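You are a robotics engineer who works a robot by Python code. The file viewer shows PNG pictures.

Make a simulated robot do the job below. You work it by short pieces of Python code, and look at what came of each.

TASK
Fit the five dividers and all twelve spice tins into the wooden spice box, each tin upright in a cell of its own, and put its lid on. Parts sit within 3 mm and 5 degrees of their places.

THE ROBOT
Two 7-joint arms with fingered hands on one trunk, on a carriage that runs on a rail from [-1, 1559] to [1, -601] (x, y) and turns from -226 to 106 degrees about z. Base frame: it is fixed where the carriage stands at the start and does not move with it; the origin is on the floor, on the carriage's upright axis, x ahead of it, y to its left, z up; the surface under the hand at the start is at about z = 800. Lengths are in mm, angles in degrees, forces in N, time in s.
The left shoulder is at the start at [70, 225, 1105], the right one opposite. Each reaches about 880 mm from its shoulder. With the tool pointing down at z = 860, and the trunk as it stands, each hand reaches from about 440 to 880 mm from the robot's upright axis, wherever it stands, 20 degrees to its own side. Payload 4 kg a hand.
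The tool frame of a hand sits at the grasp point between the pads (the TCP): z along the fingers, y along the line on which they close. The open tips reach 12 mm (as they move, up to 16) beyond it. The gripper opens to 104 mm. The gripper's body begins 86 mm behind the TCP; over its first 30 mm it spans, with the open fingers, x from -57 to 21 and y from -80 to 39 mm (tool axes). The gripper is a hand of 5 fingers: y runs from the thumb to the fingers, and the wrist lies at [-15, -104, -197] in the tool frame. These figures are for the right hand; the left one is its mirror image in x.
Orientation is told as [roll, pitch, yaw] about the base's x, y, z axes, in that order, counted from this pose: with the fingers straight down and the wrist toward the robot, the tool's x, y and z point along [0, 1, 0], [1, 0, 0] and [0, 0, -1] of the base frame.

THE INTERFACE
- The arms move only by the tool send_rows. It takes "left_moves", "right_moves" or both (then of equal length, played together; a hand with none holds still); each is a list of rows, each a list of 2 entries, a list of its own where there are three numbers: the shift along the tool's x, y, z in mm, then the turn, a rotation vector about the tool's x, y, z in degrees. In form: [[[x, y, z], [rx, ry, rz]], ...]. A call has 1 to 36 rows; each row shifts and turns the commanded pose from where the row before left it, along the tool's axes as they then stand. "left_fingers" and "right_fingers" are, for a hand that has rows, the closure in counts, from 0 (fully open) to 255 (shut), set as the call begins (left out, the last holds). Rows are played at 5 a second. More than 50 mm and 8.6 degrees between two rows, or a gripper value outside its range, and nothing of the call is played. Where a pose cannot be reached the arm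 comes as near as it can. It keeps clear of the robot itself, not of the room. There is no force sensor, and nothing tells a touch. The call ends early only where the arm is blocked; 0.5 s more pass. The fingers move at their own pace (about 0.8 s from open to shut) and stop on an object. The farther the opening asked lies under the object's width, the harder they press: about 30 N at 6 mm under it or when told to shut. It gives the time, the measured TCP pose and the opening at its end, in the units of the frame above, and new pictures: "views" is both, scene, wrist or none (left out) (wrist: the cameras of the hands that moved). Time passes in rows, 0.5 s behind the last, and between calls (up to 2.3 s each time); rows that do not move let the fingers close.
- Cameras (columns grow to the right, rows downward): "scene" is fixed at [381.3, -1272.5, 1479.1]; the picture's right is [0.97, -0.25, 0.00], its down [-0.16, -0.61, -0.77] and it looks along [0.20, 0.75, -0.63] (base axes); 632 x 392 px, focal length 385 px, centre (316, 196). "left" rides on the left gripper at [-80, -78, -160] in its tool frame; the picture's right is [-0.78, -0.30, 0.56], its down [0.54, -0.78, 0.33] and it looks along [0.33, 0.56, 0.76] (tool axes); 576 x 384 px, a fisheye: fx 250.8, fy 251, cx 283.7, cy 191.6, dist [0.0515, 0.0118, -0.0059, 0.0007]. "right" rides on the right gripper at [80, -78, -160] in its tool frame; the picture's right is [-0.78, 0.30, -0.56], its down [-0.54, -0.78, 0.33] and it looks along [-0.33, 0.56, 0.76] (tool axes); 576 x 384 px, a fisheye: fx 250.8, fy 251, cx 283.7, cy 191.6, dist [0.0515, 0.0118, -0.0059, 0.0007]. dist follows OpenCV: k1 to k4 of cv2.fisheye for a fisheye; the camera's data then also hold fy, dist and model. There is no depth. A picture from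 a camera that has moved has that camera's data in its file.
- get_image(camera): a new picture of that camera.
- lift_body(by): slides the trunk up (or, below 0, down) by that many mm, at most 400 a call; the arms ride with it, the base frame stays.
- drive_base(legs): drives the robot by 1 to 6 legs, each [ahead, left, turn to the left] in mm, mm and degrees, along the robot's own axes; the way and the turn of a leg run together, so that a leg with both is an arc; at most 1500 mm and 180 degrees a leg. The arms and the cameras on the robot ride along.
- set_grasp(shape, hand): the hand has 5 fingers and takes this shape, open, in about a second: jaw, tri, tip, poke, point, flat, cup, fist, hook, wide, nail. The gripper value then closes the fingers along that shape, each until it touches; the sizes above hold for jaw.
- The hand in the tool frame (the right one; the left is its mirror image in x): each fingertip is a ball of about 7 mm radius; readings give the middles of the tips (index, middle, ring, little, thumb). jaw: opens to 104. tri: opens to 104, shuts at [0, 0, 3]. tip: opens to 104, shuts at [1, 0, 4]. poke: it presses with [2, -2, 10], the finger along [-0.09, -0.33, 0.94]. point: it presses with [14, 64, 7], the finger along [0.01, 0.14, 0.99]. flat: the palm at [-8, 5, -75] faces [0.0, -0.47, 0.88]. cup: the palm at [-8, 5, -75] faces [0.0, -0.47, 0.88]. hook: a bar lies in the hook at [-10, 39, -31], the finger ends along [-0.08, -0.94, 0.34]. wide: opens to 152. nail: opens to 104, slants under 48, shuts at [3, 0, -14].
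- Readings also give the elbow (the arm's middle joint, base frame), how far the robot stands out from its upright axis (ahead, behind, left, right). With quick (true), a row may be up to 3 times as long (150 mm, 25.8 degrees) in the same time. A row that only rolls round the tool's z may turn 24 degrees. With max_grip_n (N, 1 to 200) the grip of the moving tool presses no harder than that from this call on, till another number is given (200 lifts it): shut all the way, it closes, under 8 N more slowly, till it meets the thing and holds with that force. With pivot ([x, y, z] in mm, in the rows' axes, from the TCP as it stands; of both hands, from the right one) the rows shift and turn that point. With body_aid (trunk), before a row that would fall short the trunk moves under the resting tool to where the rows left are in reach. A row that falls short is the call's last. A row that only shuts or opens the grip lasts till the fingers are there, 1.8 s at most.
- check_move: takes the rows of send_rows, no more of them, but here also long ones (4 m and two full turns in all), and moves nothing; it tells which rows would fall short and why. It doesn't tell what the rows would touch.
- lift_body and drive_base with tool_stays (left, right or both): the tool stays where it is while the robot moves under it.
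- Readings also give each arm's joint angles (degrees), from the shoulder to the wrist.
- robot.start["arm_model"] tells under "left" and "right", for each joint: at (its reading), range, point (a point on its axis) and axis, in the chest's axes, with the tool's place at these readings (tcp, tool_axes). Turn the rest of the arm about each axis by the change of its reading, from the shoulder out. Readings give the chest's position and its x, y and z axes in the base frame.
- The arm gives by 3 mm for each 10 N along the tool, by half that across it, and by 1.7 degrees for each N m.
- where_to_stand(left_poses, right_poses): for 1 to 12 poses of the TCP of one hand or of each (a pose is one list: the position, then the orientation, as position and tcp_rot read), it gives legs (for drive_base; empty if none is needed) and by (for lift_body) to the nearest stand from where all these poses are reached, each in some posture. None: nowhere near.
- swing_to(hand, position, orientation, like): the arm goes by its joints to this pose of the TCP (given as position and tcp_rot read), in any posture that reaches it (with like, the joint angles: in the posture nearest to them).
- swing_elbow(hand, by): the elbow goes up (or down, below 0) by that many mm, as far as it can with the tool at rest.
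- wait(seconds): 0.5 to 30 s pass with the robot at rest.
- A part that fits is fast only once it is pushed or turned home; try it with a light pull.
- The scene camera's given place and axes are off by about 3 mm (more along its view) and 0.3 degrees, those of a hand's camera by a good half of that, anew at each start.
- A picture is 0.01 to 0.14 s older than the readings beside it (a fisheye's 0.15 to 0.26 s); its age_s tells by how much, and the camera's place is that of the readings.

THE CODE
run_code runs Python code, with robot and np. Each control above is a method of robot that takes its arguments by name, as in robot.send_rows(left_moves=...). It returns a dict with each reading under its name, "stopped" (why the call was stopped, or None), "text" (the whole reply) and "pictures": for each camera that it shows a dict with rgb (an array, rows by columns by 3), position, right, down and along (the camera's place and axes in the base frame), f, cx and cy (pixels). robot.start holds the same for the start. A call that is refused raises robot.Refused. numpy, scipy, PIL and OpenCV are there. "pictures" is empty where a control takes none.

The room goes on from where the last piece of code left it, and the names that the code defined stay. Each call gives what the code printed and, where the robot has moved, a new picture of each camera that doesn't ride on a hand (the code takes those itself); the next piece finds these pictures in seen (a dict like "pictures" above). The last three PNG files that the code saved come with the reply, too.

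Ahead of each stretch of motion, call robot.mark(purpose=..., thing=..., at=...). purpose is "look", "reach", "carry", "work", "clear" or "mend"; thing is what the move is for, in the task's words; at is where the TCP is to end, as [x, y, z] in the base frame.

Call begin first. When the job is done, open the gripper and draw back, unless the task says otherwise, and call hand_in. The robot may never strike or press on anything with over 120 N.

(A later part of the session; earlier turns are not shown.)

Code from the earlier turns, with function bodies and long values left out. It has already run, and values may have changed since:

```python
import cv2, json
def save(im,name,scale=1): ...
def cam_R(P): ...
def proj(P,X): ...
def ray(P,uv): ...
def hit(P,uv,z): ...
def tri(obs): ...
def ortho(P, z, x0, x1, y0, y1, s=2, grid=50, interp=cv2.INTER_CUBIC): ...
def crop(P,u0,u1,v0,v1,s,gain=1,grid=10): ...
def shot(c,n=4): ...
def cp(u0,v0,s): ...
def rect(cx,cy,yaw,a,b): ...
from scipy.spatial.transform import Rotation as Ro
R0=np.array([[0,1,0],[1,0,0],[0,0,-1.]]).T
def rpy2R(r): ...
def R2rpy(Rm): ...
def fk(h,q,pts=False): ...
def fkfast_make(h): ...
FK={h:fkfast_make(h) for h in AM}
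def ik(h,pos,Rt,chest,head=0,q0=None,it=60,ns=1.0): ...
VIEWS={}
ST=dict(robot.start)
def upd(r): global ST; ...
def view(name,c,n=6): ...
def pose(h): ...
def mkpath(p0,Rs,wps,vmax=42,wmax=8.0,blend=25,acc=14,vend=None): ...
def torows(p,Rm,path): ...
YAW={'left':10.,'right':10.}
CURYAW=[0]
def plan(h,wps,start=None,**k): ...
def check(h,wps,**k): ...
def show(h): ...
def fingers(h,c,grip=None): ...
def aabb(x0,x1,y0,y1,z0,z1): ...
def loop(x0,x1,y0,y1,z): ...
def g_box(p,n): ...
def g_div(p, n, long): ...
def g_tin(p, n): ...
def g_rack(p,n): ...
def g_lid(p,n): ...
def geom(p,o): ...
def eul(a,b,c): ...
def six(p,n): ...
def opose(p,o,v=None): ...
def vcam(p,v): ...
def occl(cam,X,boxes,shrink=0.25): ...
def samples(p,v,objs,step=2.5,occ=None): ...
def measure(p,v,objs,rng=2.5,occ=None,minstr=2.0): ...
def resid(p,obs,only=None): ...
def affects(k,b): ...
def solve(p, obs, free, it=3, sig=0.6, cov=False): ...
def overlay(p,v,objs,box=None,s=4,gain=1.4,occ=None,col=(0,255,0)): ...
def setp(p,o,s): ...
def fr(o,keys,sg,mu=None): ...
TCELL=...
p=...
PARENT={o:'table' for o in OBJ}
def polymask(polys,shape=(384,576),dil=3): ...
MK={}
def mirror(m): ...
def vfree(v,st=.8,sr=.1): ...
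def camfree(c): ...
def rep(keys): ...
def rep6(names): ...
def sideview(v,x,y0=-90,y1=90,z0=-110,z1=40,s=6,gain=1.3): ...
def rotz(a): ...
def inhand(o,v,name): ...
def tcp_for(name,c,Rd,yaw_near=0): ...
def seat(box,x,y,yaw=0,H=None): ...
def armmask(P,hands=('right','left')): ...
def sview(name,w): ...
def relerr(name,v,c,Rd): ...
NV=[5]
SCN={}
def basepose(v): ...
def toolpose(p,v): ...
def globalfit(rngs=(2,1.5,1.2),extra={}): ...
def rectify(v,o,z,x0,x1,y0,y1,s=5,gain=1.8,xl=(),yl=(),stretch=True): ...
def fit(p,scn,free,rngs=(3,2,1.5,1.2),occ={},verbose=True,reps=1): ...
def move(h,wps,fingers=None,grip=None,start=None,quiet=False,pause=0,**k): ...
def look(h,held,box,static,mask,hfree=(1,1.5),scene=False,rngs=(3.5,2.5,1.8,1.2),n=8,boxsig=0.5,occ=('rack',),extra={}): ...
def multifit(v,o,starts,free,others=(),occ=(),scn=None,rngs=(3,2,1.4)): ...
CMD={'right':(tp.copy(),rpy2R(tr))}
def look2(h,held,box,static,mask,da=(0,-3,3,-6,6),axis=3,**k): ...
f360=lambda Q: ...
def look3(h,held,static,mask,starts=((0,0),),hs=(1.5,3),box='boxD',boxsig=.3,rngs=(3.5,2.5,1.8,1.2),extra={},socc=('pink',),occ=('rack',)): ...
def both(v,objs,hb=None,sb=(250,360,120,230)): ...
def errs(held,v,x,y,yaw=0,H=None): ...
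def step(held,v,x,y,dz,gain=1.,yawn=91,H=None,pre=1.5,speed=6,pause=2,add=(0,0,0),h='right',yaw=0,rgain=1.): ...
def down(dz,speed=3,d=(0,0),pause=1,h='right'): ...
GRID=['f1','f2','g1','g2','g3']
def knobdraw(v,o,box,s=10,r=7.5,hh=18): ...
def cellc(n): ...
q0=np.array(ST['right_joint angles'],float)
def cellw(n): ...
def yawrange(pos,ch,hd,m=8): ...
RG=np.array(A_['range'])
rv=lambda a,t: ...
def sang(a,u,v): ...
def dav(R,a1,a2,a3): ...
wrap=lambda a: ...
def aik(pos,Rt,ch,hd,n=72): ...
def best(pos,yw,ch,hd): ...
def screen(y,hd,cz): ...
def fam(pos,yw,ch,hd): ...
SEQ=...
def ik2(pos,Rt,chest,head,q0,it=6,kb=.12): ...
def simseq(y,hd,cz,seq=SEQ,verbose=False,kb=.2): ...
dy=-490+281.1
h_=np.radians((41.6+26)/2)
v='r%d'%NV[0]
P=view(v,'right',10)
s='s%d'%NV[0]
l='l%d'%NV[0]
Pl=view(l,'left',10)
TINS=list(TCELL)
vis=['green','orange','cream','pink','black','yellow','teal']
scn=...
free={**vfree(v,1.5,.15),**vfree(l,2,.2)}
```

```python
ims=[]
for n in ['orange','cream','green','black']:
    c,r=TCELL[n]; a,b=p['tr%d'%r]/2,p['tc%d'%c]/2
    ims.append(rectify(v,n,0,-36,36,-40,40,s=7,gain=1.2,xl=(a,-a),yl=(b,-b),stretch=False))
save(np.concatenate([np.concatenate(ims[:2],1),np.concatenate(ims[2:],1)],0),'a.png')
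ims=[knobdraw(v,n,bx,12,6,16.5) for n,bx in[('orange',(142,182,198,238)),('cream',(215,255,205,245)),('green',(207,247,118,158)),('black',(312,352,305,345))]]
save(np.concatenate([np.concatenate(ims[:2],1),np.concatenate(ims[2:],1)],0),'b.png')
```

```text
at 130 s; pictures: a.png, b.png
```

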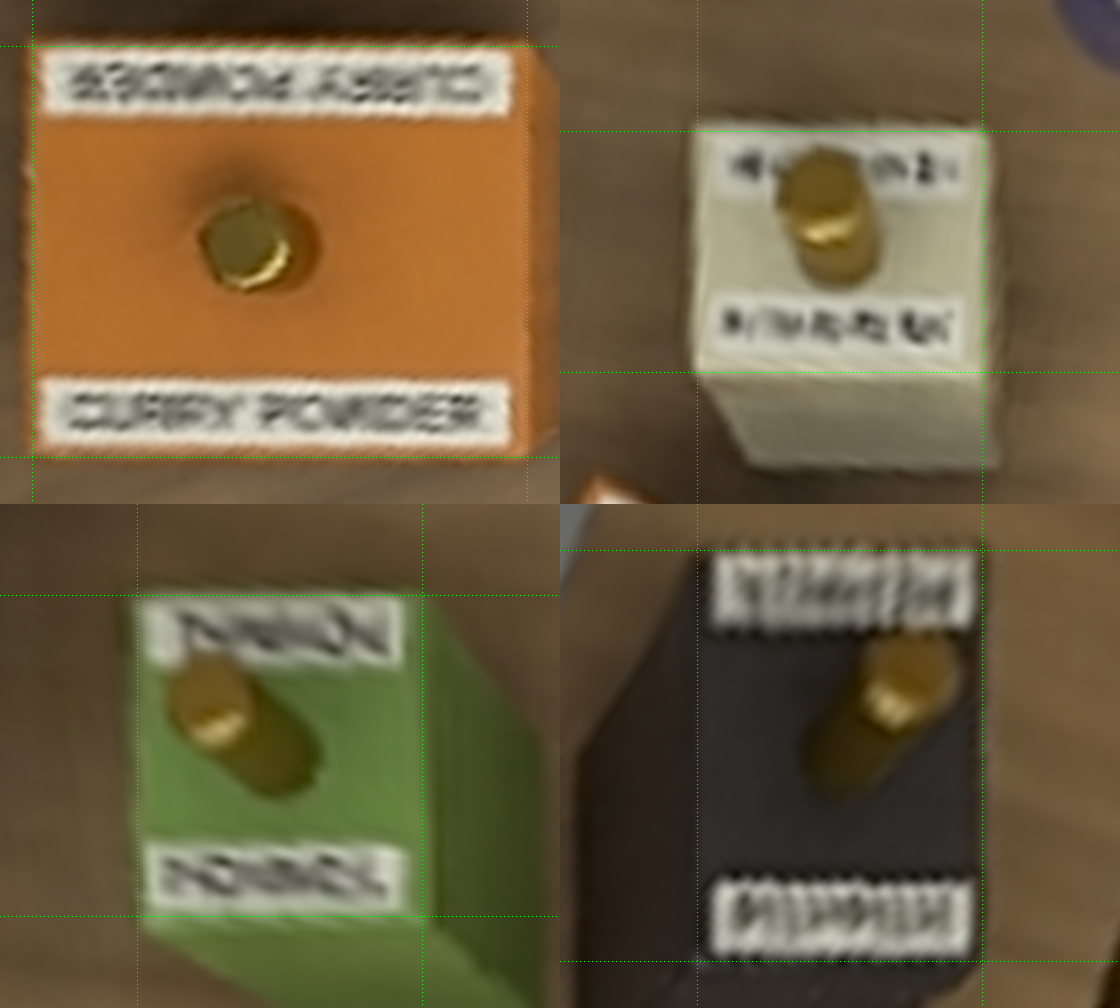

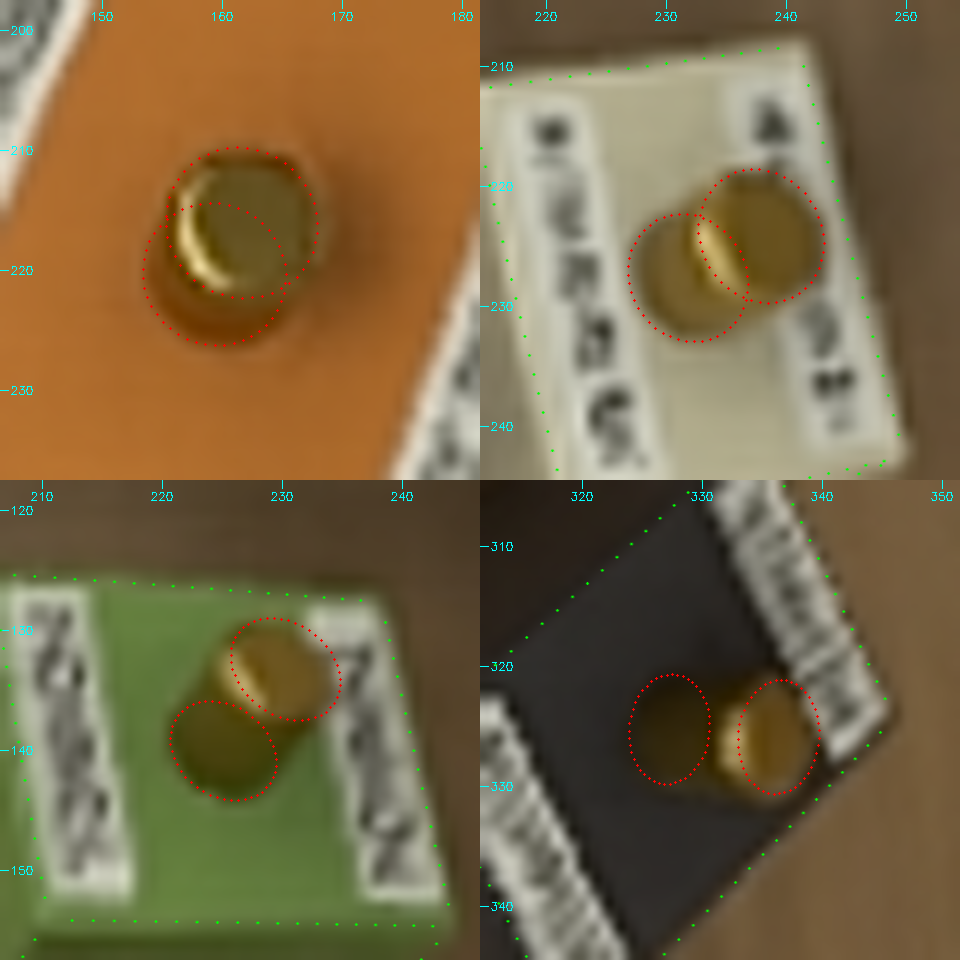

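```python
g_tin_old=g_tin
p['li']=10.6; p['le']=2.0; p['lo']=1.2; p['kh']=16.
def g_tin(p,n):
    c,r=TCELL[n]; a=p['tr%d'%r]/2; b=p['tc%d'%c]/2; H=p['tH']; li=p['li']+p.get('li_'+n,0); le=p['le']; z=.3; E=[]
    for s in(1,-1):
        E.append([[s*(a-li),-b+le+1,z],[s*(a-li),b-le-1,z]])
        E.append([[s*(a-p['lo']),-b+le+1,z],[s*(a-p['lo']),b-le-1,z]])
        E.append([[-a+li+1,s*b,0],[a-li-1,s*b,0]])
        E+=[[[-a,s*b,-H],[a,s*b,-H]],[[s*a,-b,-H],[s*a,b,-H]]]
        for t in(1,-1):
            E.append([[s*(a-li+.7),t*(b-le),z],[s*(a-2.5),t*(b-le),z]]); E.append([[s*a,t*b,-2],[s*a,t*b,-H]])
    k=p['kr']+.6
    return np.array(E,float),np.array([[-a,-b,-H,a,b,0],[-k,-k,0,k,k,p['kh']+1]])
free={**vfree(v,3,.15),**{k:(None,.7) for k in['li','le','lo']},**{'li_'+n:(0,.5) for n in vis}}
for n in vis: free.update({**fr(n,'xy',.7),n+'.c':(None,.7)})
obs,sd=fit(p,scn,free,rngs=(1.5,1.2),reps=2)
rep6([v]+vis); print({k:round(p[k],2) for k in free if '.' not in k})
save(overlay(p,v,vis,(100,360,110,384),4.2,1.3),'a.png')
T,Q=pose('right')
def gpos(n,hz=13.5): return np.array([p[n+'.x'],p[n+'.y'],p['z0']+p['tH']+hz])
g=gpos('orange'); c=cellw('orange')+[0,0,13.5]
check('right',[(g+[0,0,35],[0,-3.5,67]),(g,[0,-3.5,67]),(np.r_[g[:2],950],[0,-3.5,67]),(np.r_[c[:2],950],[0,-3.5,90]),(c,[0,-3.5,90])],vmax=80,wmax=16,acc=60)
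```

```text
median res 0.23 px, n=3696, score 2071 
r54 [-0.81, -3.35, -0.32, 0.05, 0.01, -0.16] 0
green [500.96, -638.9, 0.0, 0.0, 0.0, 7.46] 0
orange [423.24, -743.22, 0.0, 0.0, 0.0, -21.9] 0
cream [501.8, -749.78, 0.0, 0.0, 0.0, 8.85] 0
pink [654.5, -592.31, 0.0, 0.0, 0.0, 96.23] 0
black [615.87, -884.22, 0.0, 0.0, 0.0, 20.54] 0
yellow [495.79, -909.4, 0.0, 0.0, 0.0, 103.69] 0
teal [396.13, -901.39, 0.0, 0.0, 0.0, 44.45] 0
{'li': 10.8, 'le': 1.92, 'lo': 0.66, 'li_green': -0.37, 'li_orange': -0.32, 'li_cream': -0.24, 'li_pink': 0.16, 'li_black': 0.3, 'li_yellow': 0.14, 'li_teal': -0.12}
9 rows: every row is in reach
right fingertips at the last pose, as now bent (base frame): [[563.0, -431.0, 861.0], [580.0, -432.0, 861.0], [596.0, -454.0, 919.0], [607.0, -456.0, 926.0], [571.0, -458.0, 861.0]]
at 130 s; pictures: scene, a.png
```

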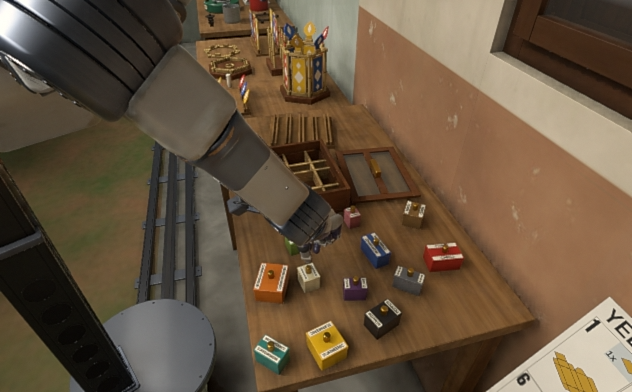

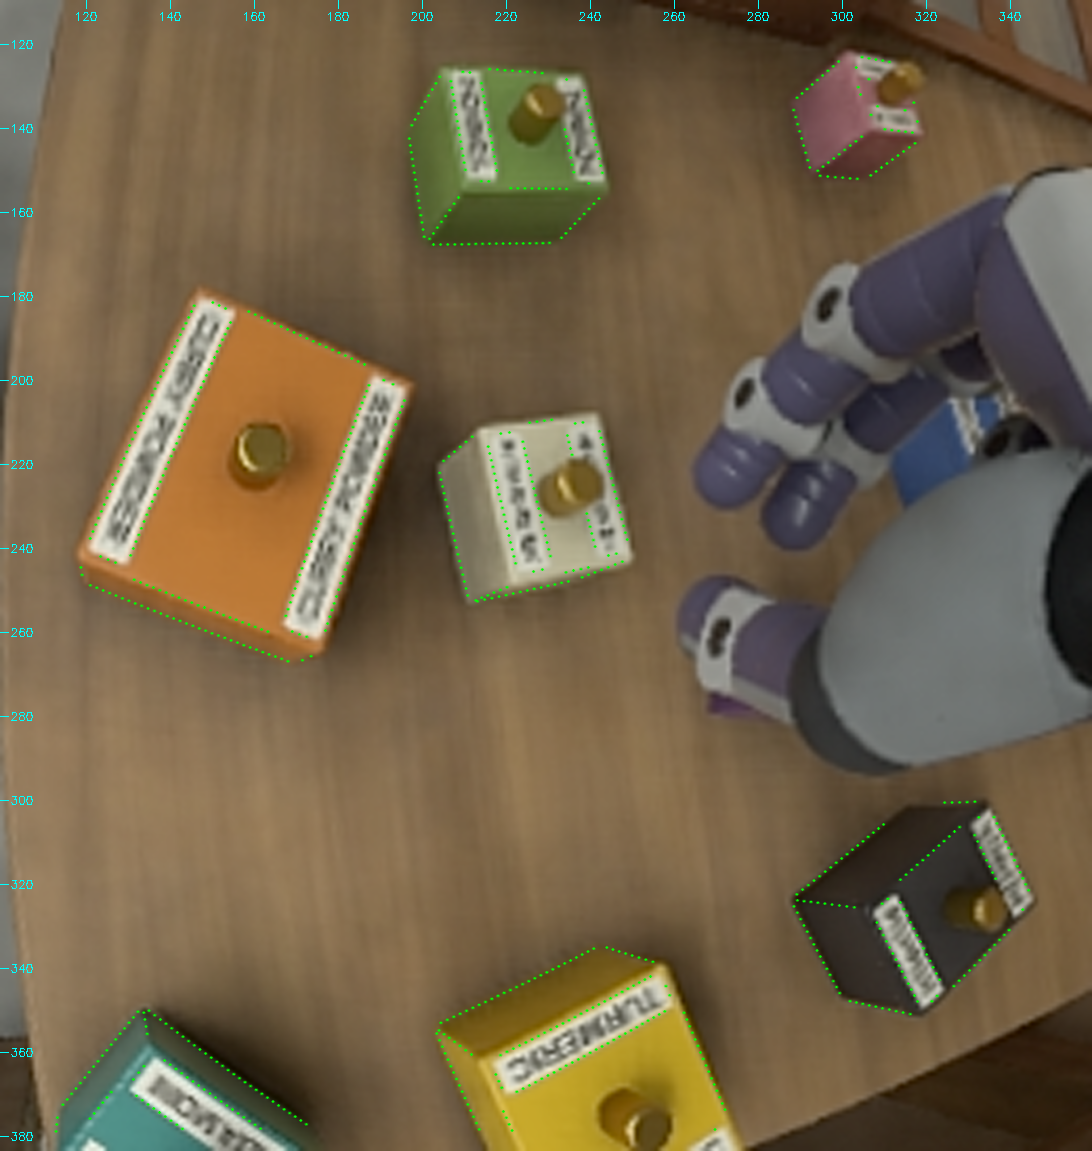

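```python
PITCH=-3.5; KN=np.array([-.4,.6,3.3])   # knob axis at contact height, tool frame
def grasp_pose(n,yw,hc=10.,pitch=None):
    r=np.array([0,PITCH if pitch is None else pitch,yw]); return np.array([p[n+'.x'],p[n+'.y'],p['z0']+p['tH']+hc])-rpy2R(r)@KN,r
pl=90; g,r=grasp_pose('orange',pl+p['orange.c']-p['boxD.c']); print(g,r)
robot.mark(purpose='reach',thing='orange spice tin',at=g.round(1).tolist())
move('right',[(g+[0,0,50],r),(g+[0,0,22],r,14)],fingers=190,pause=2,blend=20)
v=look('right',None,'boxD',['orange','cream','green','teal','yellow'],'r_25',boxsig=.01)
save(overlay(p,v,['orange','cream','green','boxD'],(170,400,130,340),4.5,1.3),'a.png'); print(ST['right_fingertips'],ST['right_elbow'])
```

```text
[ 422.6 -743.8  852.5] [ 0.  -3.5 66.9]
t 132.1 right [423.0, -743.6, 874.0] [-0.2, -3.4, 66.9] open 27.1 q [34.8, 102.6, -97.0, 116.3, 18.9, 11.9, 34.8] chest [-0.1, -487.0, 1299.8]
median res 0.24 px, n=655, score 335 {'r55:boxD': (454, 0.24), 'r55:orange': (155, 0.21), 'r55:cream': (6, 0.32), 'r55:green': (24, 0.34), 'r55:yellow': (16, 0.2)}
r55 [-0.29, -1.01, -0.19, 0.08, -0.03, -0.13] 0
boxD [564.43, -418.41, 0.0, 0.0, 0.0, 1.21] 0
r55 tool [ 422.7 -744.7  874.1] [-0.2 -3.4 66.7]  vs tcp [-0.3 -1.1  0.1]  vs cam [-0.3 -0.8 -0.7]
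[[8.2, 20.0, 4.2], [-8.5, 20.1, 3.4], [-25.6, -7.7, -55.7], [-36.1, -8.4, -62.5], [-0.3, -21.8, 3.5]] [280.8, -975.7, 1344.9]
at 132 s; pictures: scene, a.png
```

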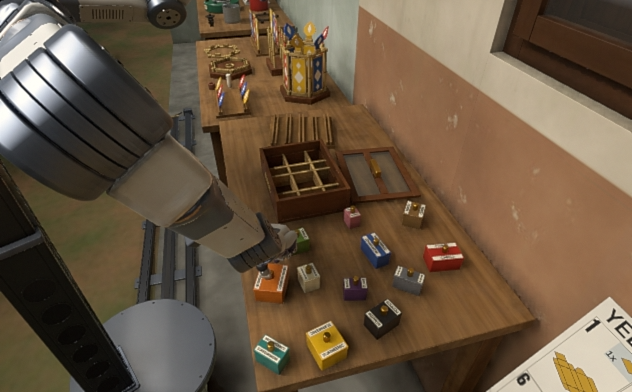

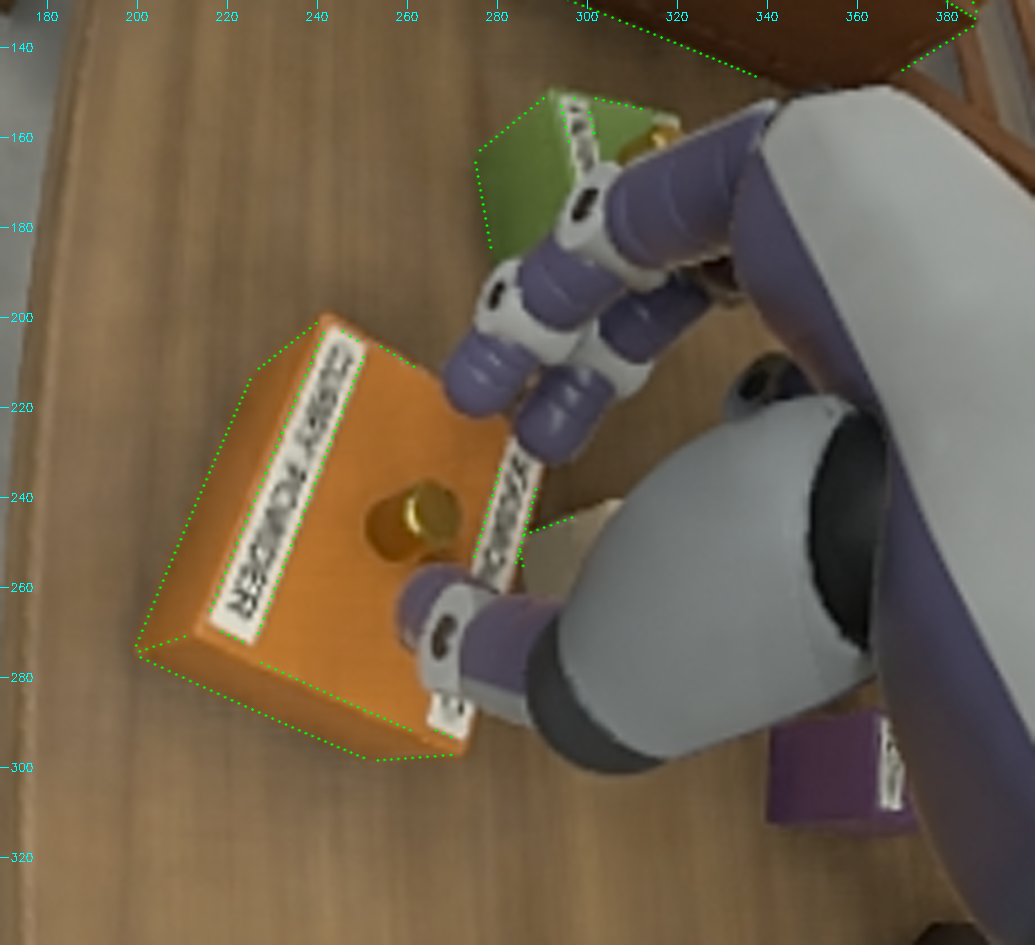

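```python
T,Q=toolpose(p,v); YAW['right']=R2rpy(Q)[2]
move('right',[(g,r,10)],start=(T,Q),blend=0); CMD['right']=(g,rpy2R(r))
fingers('right',255,grip=10)
def lookg(n,mask='r_15',others=()):
    NV[0]+=1; v='r%d'%NV[0]; P=view(v,'right',8); P['mask']=MK[mask]; sview('s%d'%NV[0],v)
    st=[o for o in TINS if PARENT[o]=='table' and o!=n and o not in DONE]
    scn={v:[n,'boxD']+st}; free={**vfree(v,1.2,.15),**fr(n,'xy',1.5),n+'.c':(None,2),n+'.a':(0,.3),n+'.b':(0,.3)}
    fit(p,scn,free,rngs=(3,2,1.3),reps=3,verbose=False); SCN[v]=scn; rep6([v,n]); inhand(n,v,'h'+n); return v
DONE=[]
v=lookg('orange')
save(overlay(p,v,['orange','green','boxD'],(200,340,170,320),7,1.3),'a.png')
```

```text
t 133.1 right [423.3, -742.7, 853.7] [-0.2, -3.4, 66.9] open 26.8 q [40.0, 99.4, -103.5, 113.5, 23.9, 11.8, 28.6] chest [0.1, -486.9, 1299.9]
t 134.6 right [422.9, -742.6, 853.7] [-0.2, -3.4, 66.9] open 5.6 q [40.0, 99.4, -103.5, 113.6, 24.0, 11.7, 28.6] chest [-0.1, -486.8, 1299.8]
[[8.9, 7.4, 4.8], [-7.5, 11.3, 3.4], [-25.6, -7.7, -55.7], [-36.1, -8.4, -62.5], [-0.4, -14.1, 2.7]]
r56 [-0.29, -1.04, -1.07, 0.04, 0.06, -0.01] 0
orange [423.34, -743.76, 0.0, 0.14, 0.4, -21.73] 0
horange [-0.29, -0.58, -13.71, -3.29, 0.6, -88.61] 0
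at 135 s; pictures: scene, a.png
```

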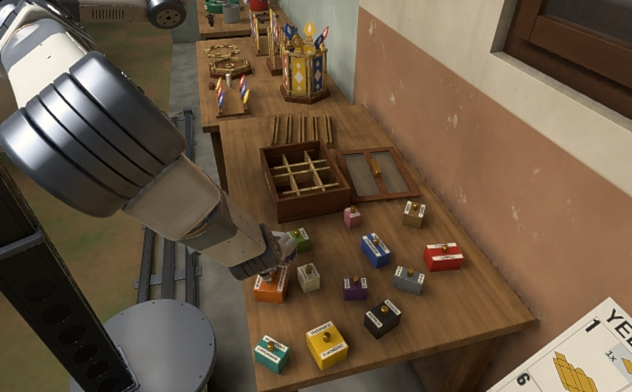

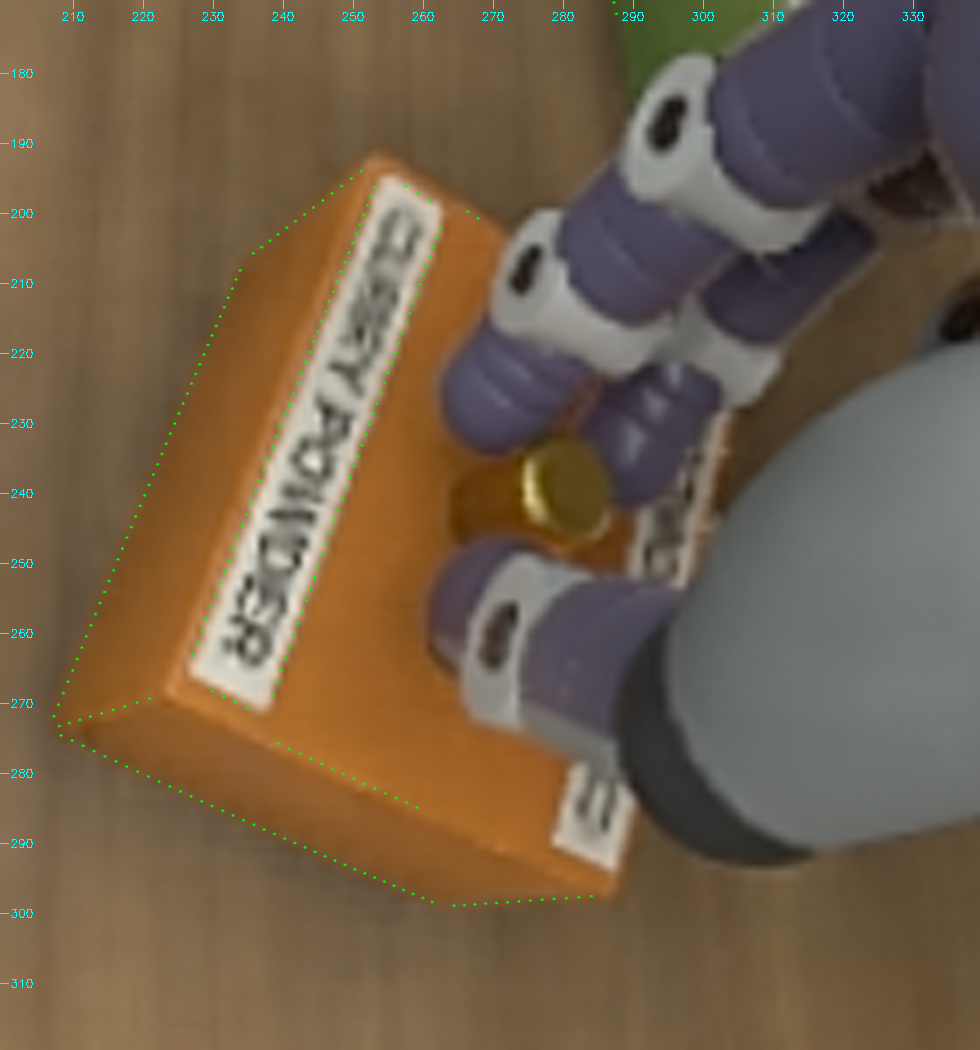

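```python
m=MK['r_15'].copy(); m[170:320,200:340]=False
m|=polymask([[(262,226),(264,219),(270,214),(270,204),(275,199),(280,199),(288,191),(290,180),(296,177),(301,178),(309,168),(342,168),(342,202),(326,204),(312,217),(308,226),(303,229),(298,236),(291,242),(280,248),(266,236)],
 [(260,258),(263,250),(271,246),(280,250),(296,253),(303,240),(312,228),(326,221),(333,218),(335,208),(342,205),(342,287),(310,294),(297,291),(290,282),(281,278),(270,274),(266,270),(262,264)]],dil=2)
MK['r_knob']=m
VIEWS[v]['mask']=m
def hover_pose(n,pl,dz):
    x,y=cellc(n)[:2]; s=six(p,'h'+n); best=None
    for fl in(0,180):
        c,Rd=seat('boxD',x,y,fl,p['tH']); tp,tr=tcp_for('h'+n,c,Rd,pl)
        if best is None or abs(tr[2]-pl)<abs(best[1][2]-pl): best=(tp+[0,0,dz],tr,fl)
    FLIP[n]=best[2]; return best[:2]
FLIP={}
def carry_path(n,pl,dz=46):
    tp,tr=hover_pose(n,pl,dz); T,Q=CMD['right']; r0=f360(Q); r0[2]+=360*np.round((YAW['right']-r0[2])/360)
    d=tp[:2]-T[:2]; L=np.linalg.norm(d); u=d/L
    return [(T+[0,0,25],r0,20),(np.r_[T[:2]+u*40,948],r0+(tr-r0)*.1),(np.r_[tp[:2]-u*12,950],tr),(tp+[0,0,22],tr,25),(tp,tr,12)]
W=carry_path('orange',90); print(W[-1]); check('right',W,start=CMD['right'],blend=18)
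```

```text
(array([ 569.9, -443.7,  910. ]), array([-0.5, -3.3, 89.8]), 12)
15 rows: every row is in reach
right fingertips at the last pose, as now bent (base frame): [[560.0, -436.0, 906.0], [577.0, -432.0, 908.0], [594.0, -453.0, 966.0], [605.0, -455.0, 973.0], [569.0, -457.0, 907.0]]
at 135 s; pictures: scene
```

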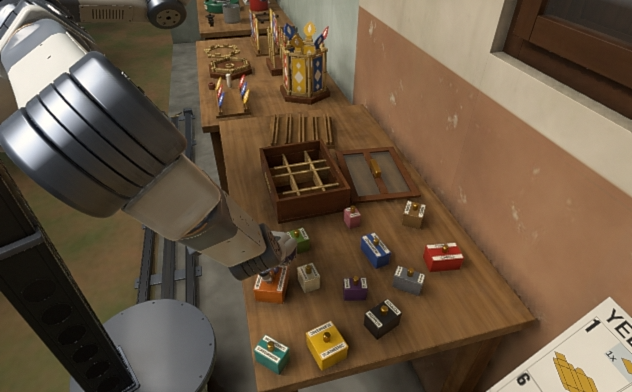

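```python
def sdbox(X,B):
    c=(B[:3]+B[3:])/2; h=(B[3:]-B[:3])/2; q=np.abs(X-c)-h
    return np.linalg.norm(np.maximum(q,0),axis=-1)+np.minimum(q.max(-1),0)
def handpts(tips):
    t=np.array(tips,float); S=[]
    def cap(a,b,r0,r1):
        for f in np.linspace(0,1,8): S.append(np.r_[a+(b-a)*f,r0+(r1-r0)*f])
    a=t[0];b=a+[0,7.5,-14.5];c=a+[0,15.7,-38.5]; cap(a,b,7,7.7);cap(b,c,7.7,9)
    a=t[1];b=a+[0,15.7,-8.5];c=a+[0,29,-35.5]; cap(a,b,7,7.7);cap(b,c,7.7,9)
    a=t[4];b=a+[0,-9.3,-20]; cap(a,b,7.3,9.5);cap(b,np.array([0,-38,-62.]),9.5,13)
    for x in(-25,-42): cap(np.array([x,24,-34.]),np.array([x,2,-44.]),10,10)
    return np.array(S)
def tinpts(n):
    c,r=TCELL[n]; a=p['tr%d'%r]/2; b=p['tc%d'%c]/2; f=np.linspace(-1,1,13)
    ring=np.r_[np.c_[f*a,f*0+b],np.c_[f*a,f*0-b],np.c_[f*0+a,f*b],np.c_[f*0-a,f*b]]; gx,gy=np.meshgrid(f[::2]*a,f[::2]*b)
    return np.r_[np.concatenate([np.c_[ring,np.full(len(ring),z)] for z in np.linspace(-p['tH'],0,5)]),np.c_[gx.ravel(),gy.ravel(),np.full(gx.size,-p['tH'])]]
def obstacles(skip=()):
    O=[]
    for o in ['boxD','lid']+GRID+[('s'+n if n in DONE else n) for n in TINS]:
        if o in skip: continue
        T,Q=opose(p,o); O.append((o,T,Q,np.array(geom(p,o)[1])))
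    return O
def clear(W,start,held=None,tips=None,skip=(),**k):
    CURYAW[0]=YAW['right']; path=[start]+mkpath(start[0],start[1],W,**k); hp=handpts(ST['right_fingertips'] if tips is None else tips); O=obstacles(list(skip)+([held] if held else [])); dh={}; dt={}
    if held: s=six(p,'h'+held); tp=(tinpts(held)@eul(*s[3:]).T+s[:3])@R0
    for (a,A),(b,B) in zip(path[:-1],path[1:]):
        for f in np.linspace(0,1,7)[1:]:
            T=a+(b-a)*f; Q=A@Ro.from_rotvec(Ro.from_matrix(A.T@B).as_rotvec()*f).as_matrix(); X=hp[:,:3]@Q.T+T
            for o,c,Rd,Bs in O:
                if np.linalg.norm((c-T)[:2])>260: continue
                dh[o]=min(dh.get(o,99),min((sdbox((X-c)@Rd,Bx)-hp[:,3]).min() for Bx in Bs))
                if held: Y=(tp@Q.T+T-c)@Rd; dt[o]=min(dt.get(o,99),min(sdbox(Y,Bx).min() for Bx in Bs))
    print('hand',{k:round(x,1) for k,x in dh.items() if x<15},'tin',{k:round(x,1) for k,x in dt.items() if x<20})
print(R0, len(geom(p,'boxD')[1]))
clear(W,CMD['right'],'orange',blend=18)
```

```text
[[ 0.  1.  0.]
 [ 1.  0.  0.]
 [ 0.  0. -1.]] 23
hand {} tin {'g3': np.float64(9.8), 'f1': np.float64(9.6), 'g2': np.float64(9.9), 'f2': np.float64(10.1)}
at 135 s; pictures: none, as the robot has not moved
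```

```python
def lookh(n,mask='r_knob',starts=((0,0),),ts=.5,rs=3.,show_=True):
    hn='h'+n; s0=six(p,hn); NV[0]+=1; v='r%d'%NV[0]; P=view(v,'right',10); P['mask']=MK[mask]; s='s%d'%NV[0]; Ps=view(s,'scene',5); Ps['with']=v; Ps['mask']=armmask(Ps)
    st=GRID+['s'+o for o in DONE]; scn={v:['boxD']+st+['lid']}
    fit(p,scn,{**vfree(v,1.5,.15),**fr('boxD','xy',.2),'boxD.c':(None,.1)},rngs=(3.5,2.5,1.8,1.2),occ={v:[hn]},reps=3); SCN[v]=scn
    best=None; free={**{hn+'.'+kk:(s0[i],ts*(2 if i<2 else 1)) for i,kk in enumerate('xyz')},**{hn+'.'+kk:(s0[3+i],rs) for i,kk in enumerate('abc')}}
    for ax_,d in starts:
        q=s0.copy(); q[ax_]+=d; setp(p,hn,q)
        obs,sd=fit(p,{v:[hn],s:[hn]},free,rngs=(3,2,1.3),occ={v:['boxD']+st,s:['boxD']+st},verbose=False,reps=3)
        if best is None or fit.score>best[0]+.5: best=(fit.score,six(p,hn),[len(b['w']) for b in obs])
    setp(p,hn,best[1]); print('held score %.0f'%best[0],best[2],end=' '); rep6([hn]); rep6([v,'boxD']); SCN[v][v].append(hn)
    terr(n,v)
    if show_: save(overlay(p,v,['boxD',hn]+st,(170,370,140,340),5,1.6),'a.png')
    return v
def terr(n,v):
    x,y=cellc(n)[:2]; c,Rd=seat('boxD',x,y,FLIP[n],p['tH']); a,A=opose(p,'h'+n,v); Tb,Qb=opose(p,'boxD')
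    top=Qb.T@(a-c); bot=Qb.T@(a+A@[0,0,-p['tH']]-c)+[0,0,p['tH']]; rr=Ro.from_matrix(Qb.T@A@rotz(-FLIP[n])).as_euler('xyz',degrees=True)
    print('ERR top',top.round(2).tolist(),'bottom',bot.round(2).tolist(),'rot',rr.round(2).tolist(),'play',(np.array(cellc(n)[2:])/2).round(1).tolist()); return top,bot,rr
robot.mark(purpose='carry',thing='orange spice tin',at=hover_pose('orange',90,0)[0].round(1).tolist())
move('right',W,start=CMD['right'],blend=18,pause=2); CMD['right']=(W[-1][0],rpy2R(W[-1][1])); print(ST['right_fingertips'],ST['right_elbow'])
v=lookh('orange',starts=((0,0),(5,3),(5,-3),(3,3),(3,-3),(4,3),(4,-3)))
P=shot('left',6); save(crop(P,400,576,190,340,6,1.4),'b.png')
```

```text
t 139.1 right [568.4, -443.2, 910.6] [-0.5, -3.5, 89.8] open 5.5 q [28.5, 45.9, -36.3, 95.3, -102.8, 61.2, 139.0] chest [-0.0, -487.1, 1300.1]
[[9.6, 6.6, 4.1], [-8.3, 8.6, 3.4], [-24.9, -5.1, -65.3], [-37.0, -5.7, -70.5], [-0.1, -10.3, 1.9]] [384.2, -809.4, 1091.7]
median res 0.18 px, n=1752, score 1036 {'r57:boxD': (983, 0.27), 'r57:f1': (213, 0.12), 'r57:f2': (80, 0.16), 'r57:g1': (96, 0.15), 'r57:g2': (75, 0.18), 'r57:g3': (195, 0.09), 'r57:lid': (110, 0.2)}
held score 110 [158, 8] horange [0.18, -1.47, -13.46, -3.84, 0.68, -85.03] 0
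r57 [0.6, 0.52, -0.53, -0.15, 0.02, -0.0] 0
boxD [564.39, -418.5, 0.0, 0.0, 0.0, 1.13] 0
ERR top [0.83, 1.78, 46.78] bottom [0.91, 1.35, 46.78] rot [-0.65, -0.08, 3.66] play [1.6, 1.5]
at 139 s; pictures: scene, a.png, b.png
```

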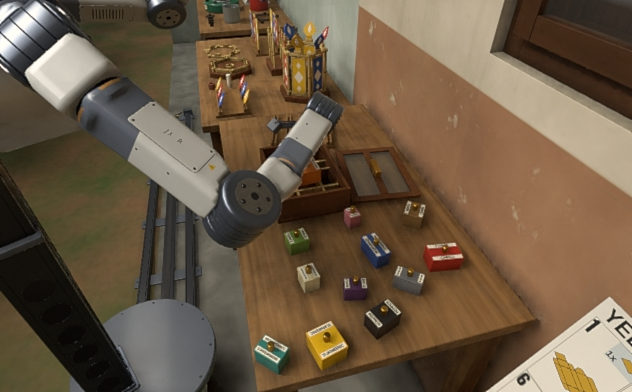

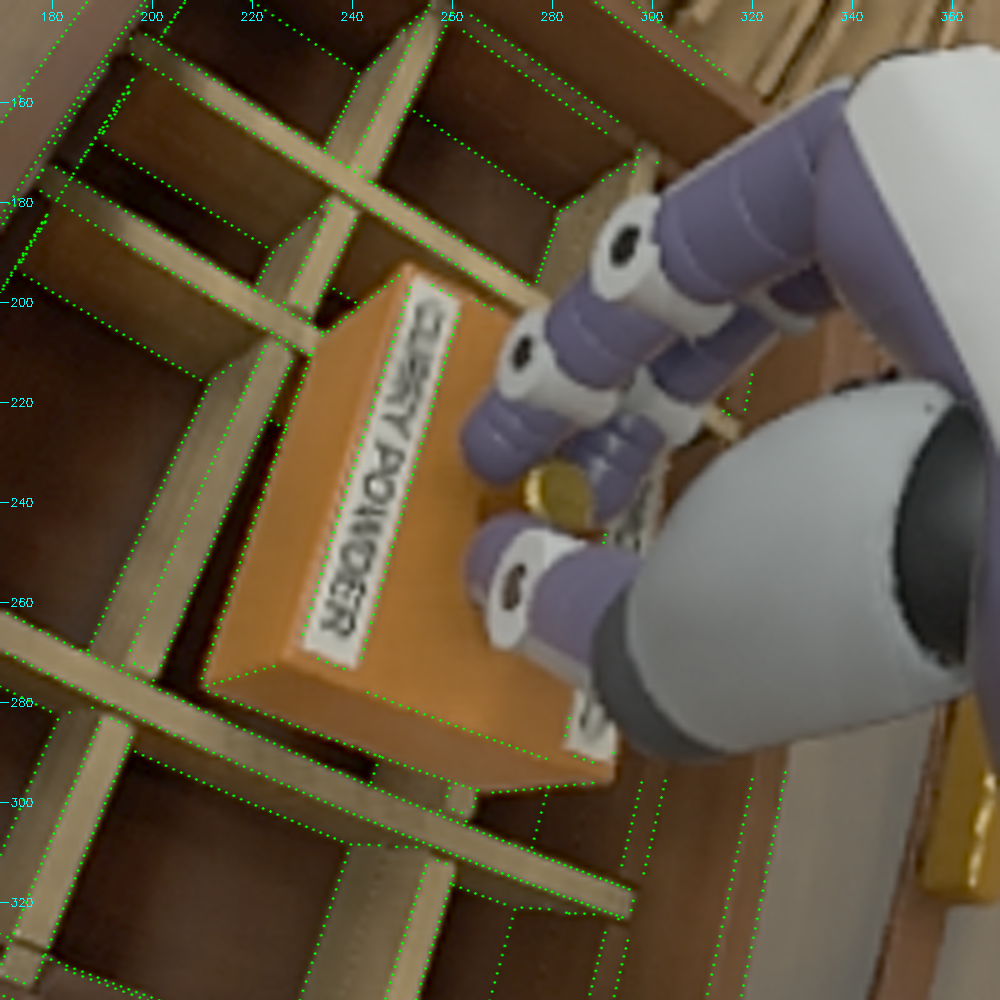

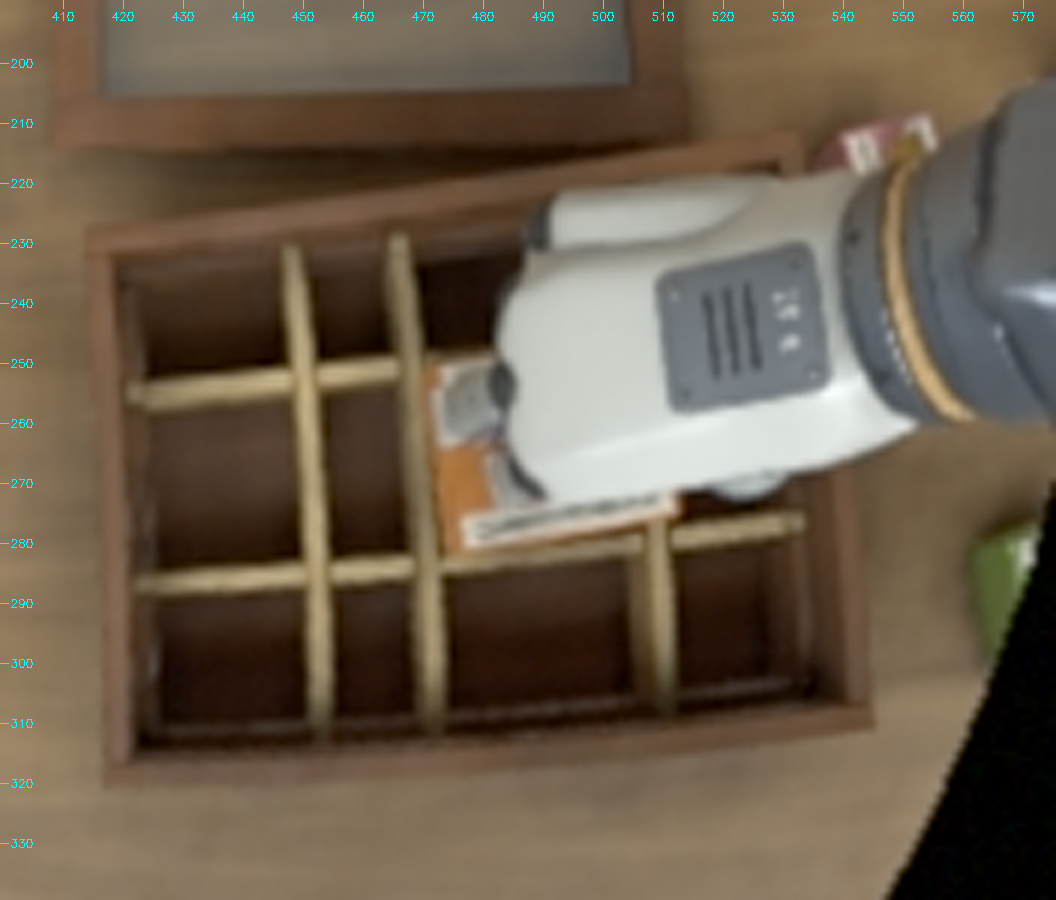

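```python
opose_old=opose
def opose(p,o,v=None): return opose_old(p,o,VIEWS[v].get('with',v) if v is not None else v)
def lview(v,objs,occ=()):
    l='l'+v[1:]; P=view(l,'left',8); P['with']=v; P['mask']=mirror(MK['r_open'])|armmask(P,('right',)); basepose(l)
    if 'lastl' in globals(): setp(p,l,six(p,lastl[0]))
    fit(p,{l:objs},vfree(l,2,.2),rngs=(2.5,1.8,1.2),occ={l:list(occ)},reps=2,verbose=False); return l
def lookh(n,mask='r_knob',starts=((0,0),),ts=.5,rs=3.,show_=True):
    hn='h'+n; s0=six(p,hn); NV[0]+=1; v='r%d'%NV[0]; P=view(v,'right',10); P['mask']=MK[mask]; s='s%d'%NV[0]; Ps=view(s,'scene',5); Ps['with']=v; Ps['mask']=armmask(Ps)
    st=GRID+['s'+o for o in DONE]; scn={v:['boxD']+st+['lid']}
    fit(p,scn,{**vfree(v,1.5,.15),**fr('boxD','xy',.1),'boxD.c':(None,.05)},rngs=(3.5,2.5,1.8,1.2),occ={v:[hn]},reps=3,verbose=False); SCN[v]=scn; sc=fit.score
    l=lview(v,['boxD','lid']+st,[hn])
    best=None; free={**{hn+'.'+kk:(s0[i],ts*(2 if i<2 else 1)) for i,kk in enumerate('xyz')},**{hn+'.'+kk:(s0[3+i],rs) for i,kk in enumerate('abc')}}
    for ax_,d in starts:
        q=s0.copy(); q[ax_]+=d; setp(p,hn,q)
        obs,sd=fit(p,{v:[hn],s:[hn],l:[hn]},free,rngs=(3,2,1.3),occ={k:['boxD']+st for k in(v,s,l)},verbose=False,reps=3)
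        if best is None or fit.score>best[0]+.5: best=(fit.score,six(p,hn),[len(b['w']) for b in obs])
    setp(p,hn,best[1]); print('box score %.0f held score %.0f'%(sc,best[0]),best[2],end=' '); rep6([hn]); rep6([v,l,'boxD']); SCN[v][v].append(hn)
    terr(n,v)
    if show_:
        A=overlay(p,v,['boxD',hn]+st,(185,345,160,320),5,1.6); u=proj(vcam(p,l),opose(p,hn,v)[0]).round().astype(int); u[0]=min(u[0],576-30)
        B=overlay(p,l,[hn]+GRID,(u[0]-30,u[0]+30,u[1]-40,u[1]+40),10,1.4); save(np.concatenate([A,B],1),'a.png')
    return v
def tstep(n,v,dz,rg=(0,0,1),gain=1.,speed=6,pause=2,pre=1.5,add=(0,0,0)):
    """move the held tin so that its bottom centre is over the cell centre, dz above the seat; rg: gains for roll, pitch, yaw"""
    T,Q=toolpose(p,v); x,y=cellc(n)[:2]; c,Rd=seat('boxD',x,y,FLIP[n],p['tH']); r0=f360(Q); tp,tr=tcp_for('h'+n,c,Rd,r0[2]); rr=r0+np.array(rg)*(tr-r0)
    s=six(p,'h'+n); Qn=eul(*rr); mid=Qn@(s[:3]+eul(*s[3:])@[0,0,-p['tH']*(.8 if dz>20 else .5)]); top=Qn@s[:3]
    g=T.copy(); g[:2]+=gain*(c[:2]-mid[:2]-T[:2]); g[2]=c[2]-top[2]+dz; g+=np.array(add); YAW['right']=r0[2]
    W=[(g,rr,speed)] if pre is None else [(np.r_[g[:2],T[2]-pre],rr,2.5),(g,rr,speed)]
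    r=move('right',W,start=(T,Q),blend=0,pause=pause); CMD['right']=(g,rpy2R(rr)); return r
tstep('orange',v,39,rg=(1,1,1),pre=None,speed=4)
v=lookh('orange')
```

```text
t 140.7 right [568.3, -445.3, 902.7] [-0.4, -3.9, 86.3] open 5.1 q [26.4, 46.3, -35.7, 96.3, -104.9, 58.5, 142.6] chest [0.1, -487.0, 1300.1]
box score 1133 held score 124 [158, 9, 38] horange [0.17, -1.36, -13.15, -3.91, 0.42, -85.12] 0
r58 [-0.38, 0.17, 0.17, -0.18, 0.08, -0.12] 0
l58 [1.75, 0.48, -0.83, 0.06, 0.23, 0.06] 0
boxD [564.38, -418.52, 0.0, 0.0, 0.0, 1.12] 0
ERR top [-0.68, -0.49, 39.88] bottom [-0.56, -0.66, 39.88] rot [-0.25, -0.18, -0.15] play [1.6, 1.5]
at 141 s; pictures: scene, a.png
```

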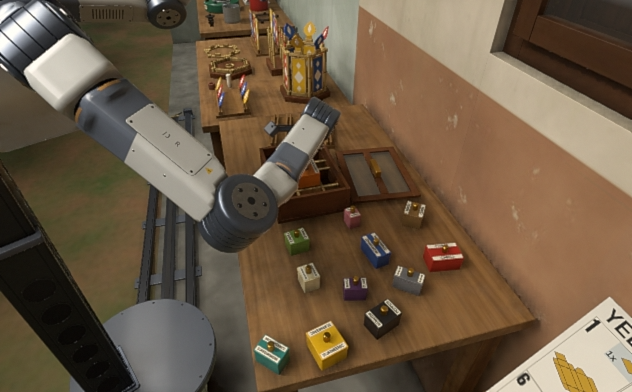

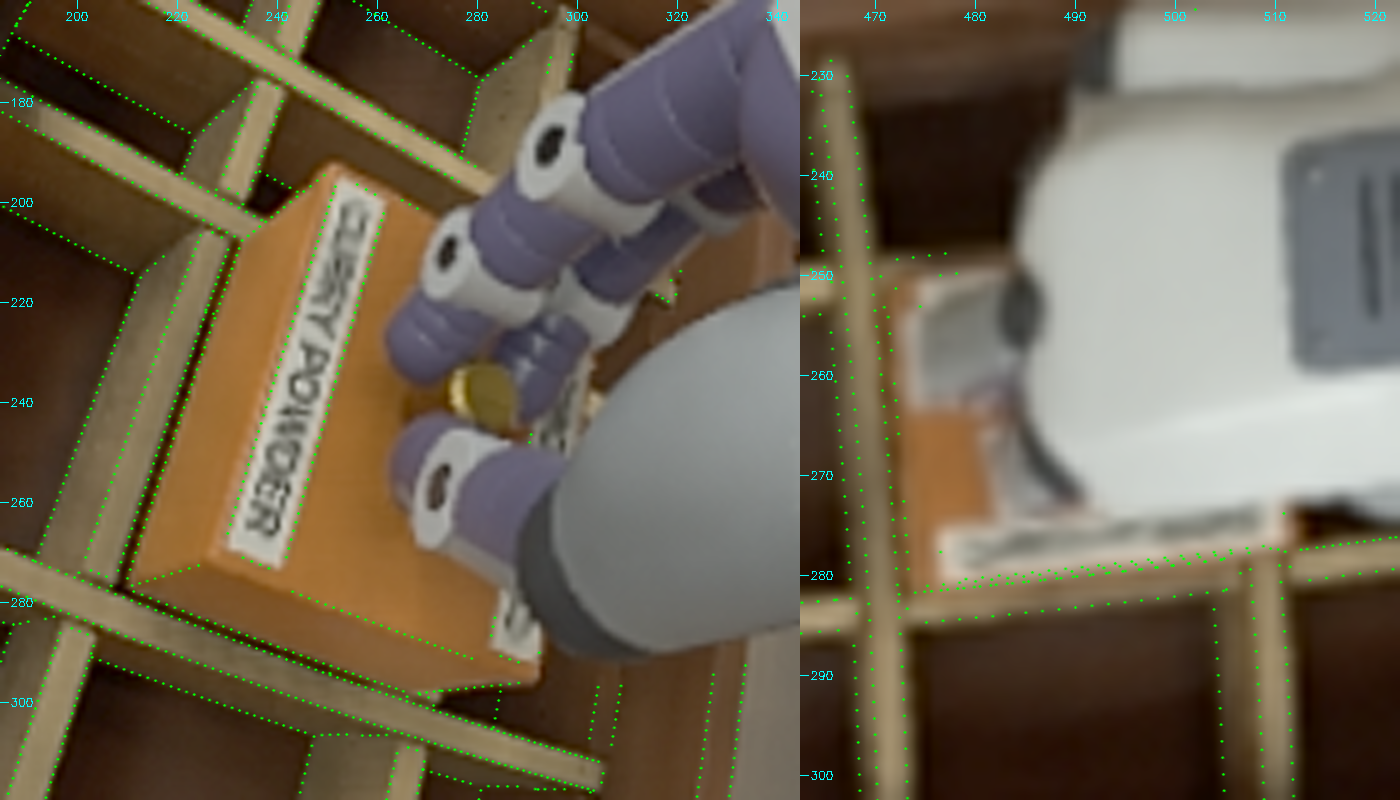

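```python
tstep('orange',v,28,rg=(0,0,0),gain=.8,speed=6,pre=1)
v=lookh('orange')
```

```text
t 141.8 right [568.9, -444.9, 891.4] [-0.4, -3.9, 86.3] open 3.8 q [25.9, 45.6, -36.1, 94.9, -105.1, 57.5, 141.3] chest [0.1, -487.0, 1300.1]
box score 1074 held score 101 [142, 5, 39] horange [0.21, -1.52, -13.34, -3.56, 0.75, -85.43] 0
r59 [0.45, 0.31, 0.28, -0.08, 0.04, -0.05] 0
l59 [1.52, 0.72, -1.17, 0.03, 0.2, 0.07] 0
boxD [564.38, -418.52, 0.0, 0.0, 0.0, 1.13] 0
ERR top [0.47, 0.1, 28.3] bottom [0.36, 0.22, 28.3] rot [0.18, 0.16, -0.42] play [1.6, 1.5]
at 142 s; pictures: scene, a.png
```

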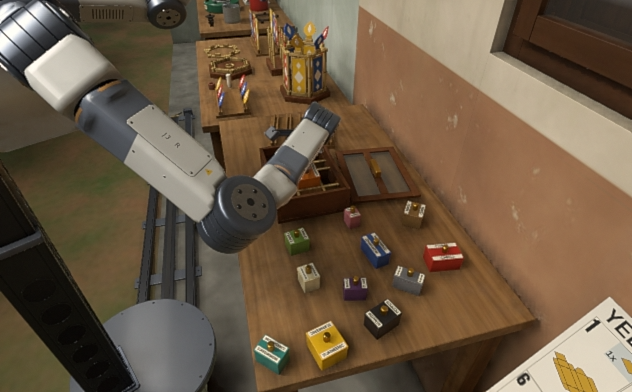

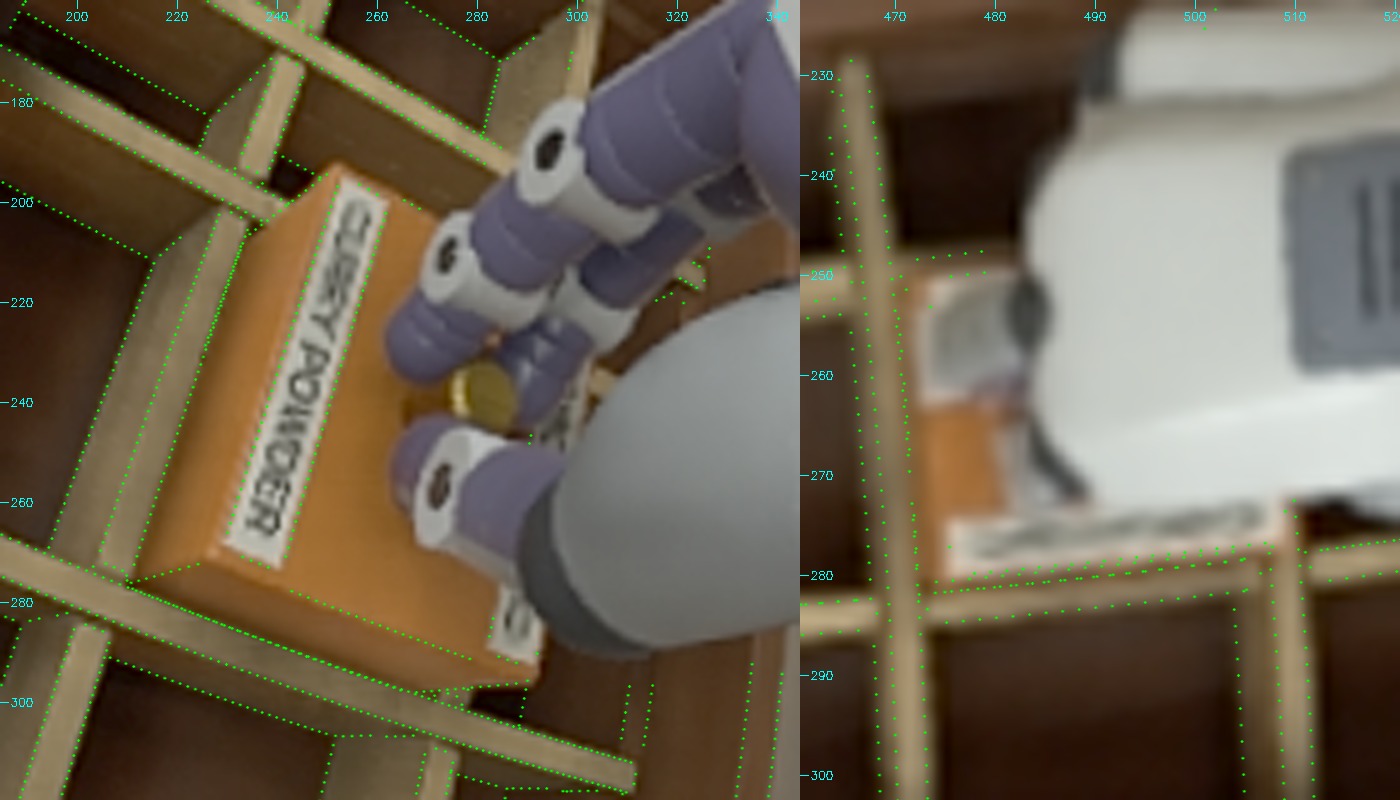

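```python
down(28.2,10,d=(-.2,-.1),pause=2)
v=lookh('orange'); print(ST['right_fingertips'])
```

```text
t 143.1 right [567.7, -444.2, 864.5] [-0.4, -3.9, 86.3] open 3.8 q [24.5, 44.0, -36.8, 91.6, -105.4, 55.1, 138.2] chest [-0.4, -487.1, 1300.2]
box score 1095 held score 62 [87, 3, 25] horange [0.12, -1.76, -13.46, -3.11, 1.59, -85.26] 0
r60 [0.53, 0.05, -0.07, -0.04, 0.02, -0.09] 0
l60 [2.04, 0.74, -1.33, 0.02, 0.21, 0.04] 0
boxD [564.39, -418.54, 0.0, 0.0, 0.0, 1.13] 0
ERR top [-0.2, 0.25, 0.81] bottom [-0.82, 0.72, 0.81] rot [0.7, 0.92, -0.17] play [1.6, 1.5]
[[9.6, 6.6, 4.1], [-8.3, 8.6, 3.4], [-24.9, -5.1, -65.3], [-37.0, -5.7, -70.5], [0.0, -9.9, 2.3]]
at 143 s; pictures: scene, a.png
```

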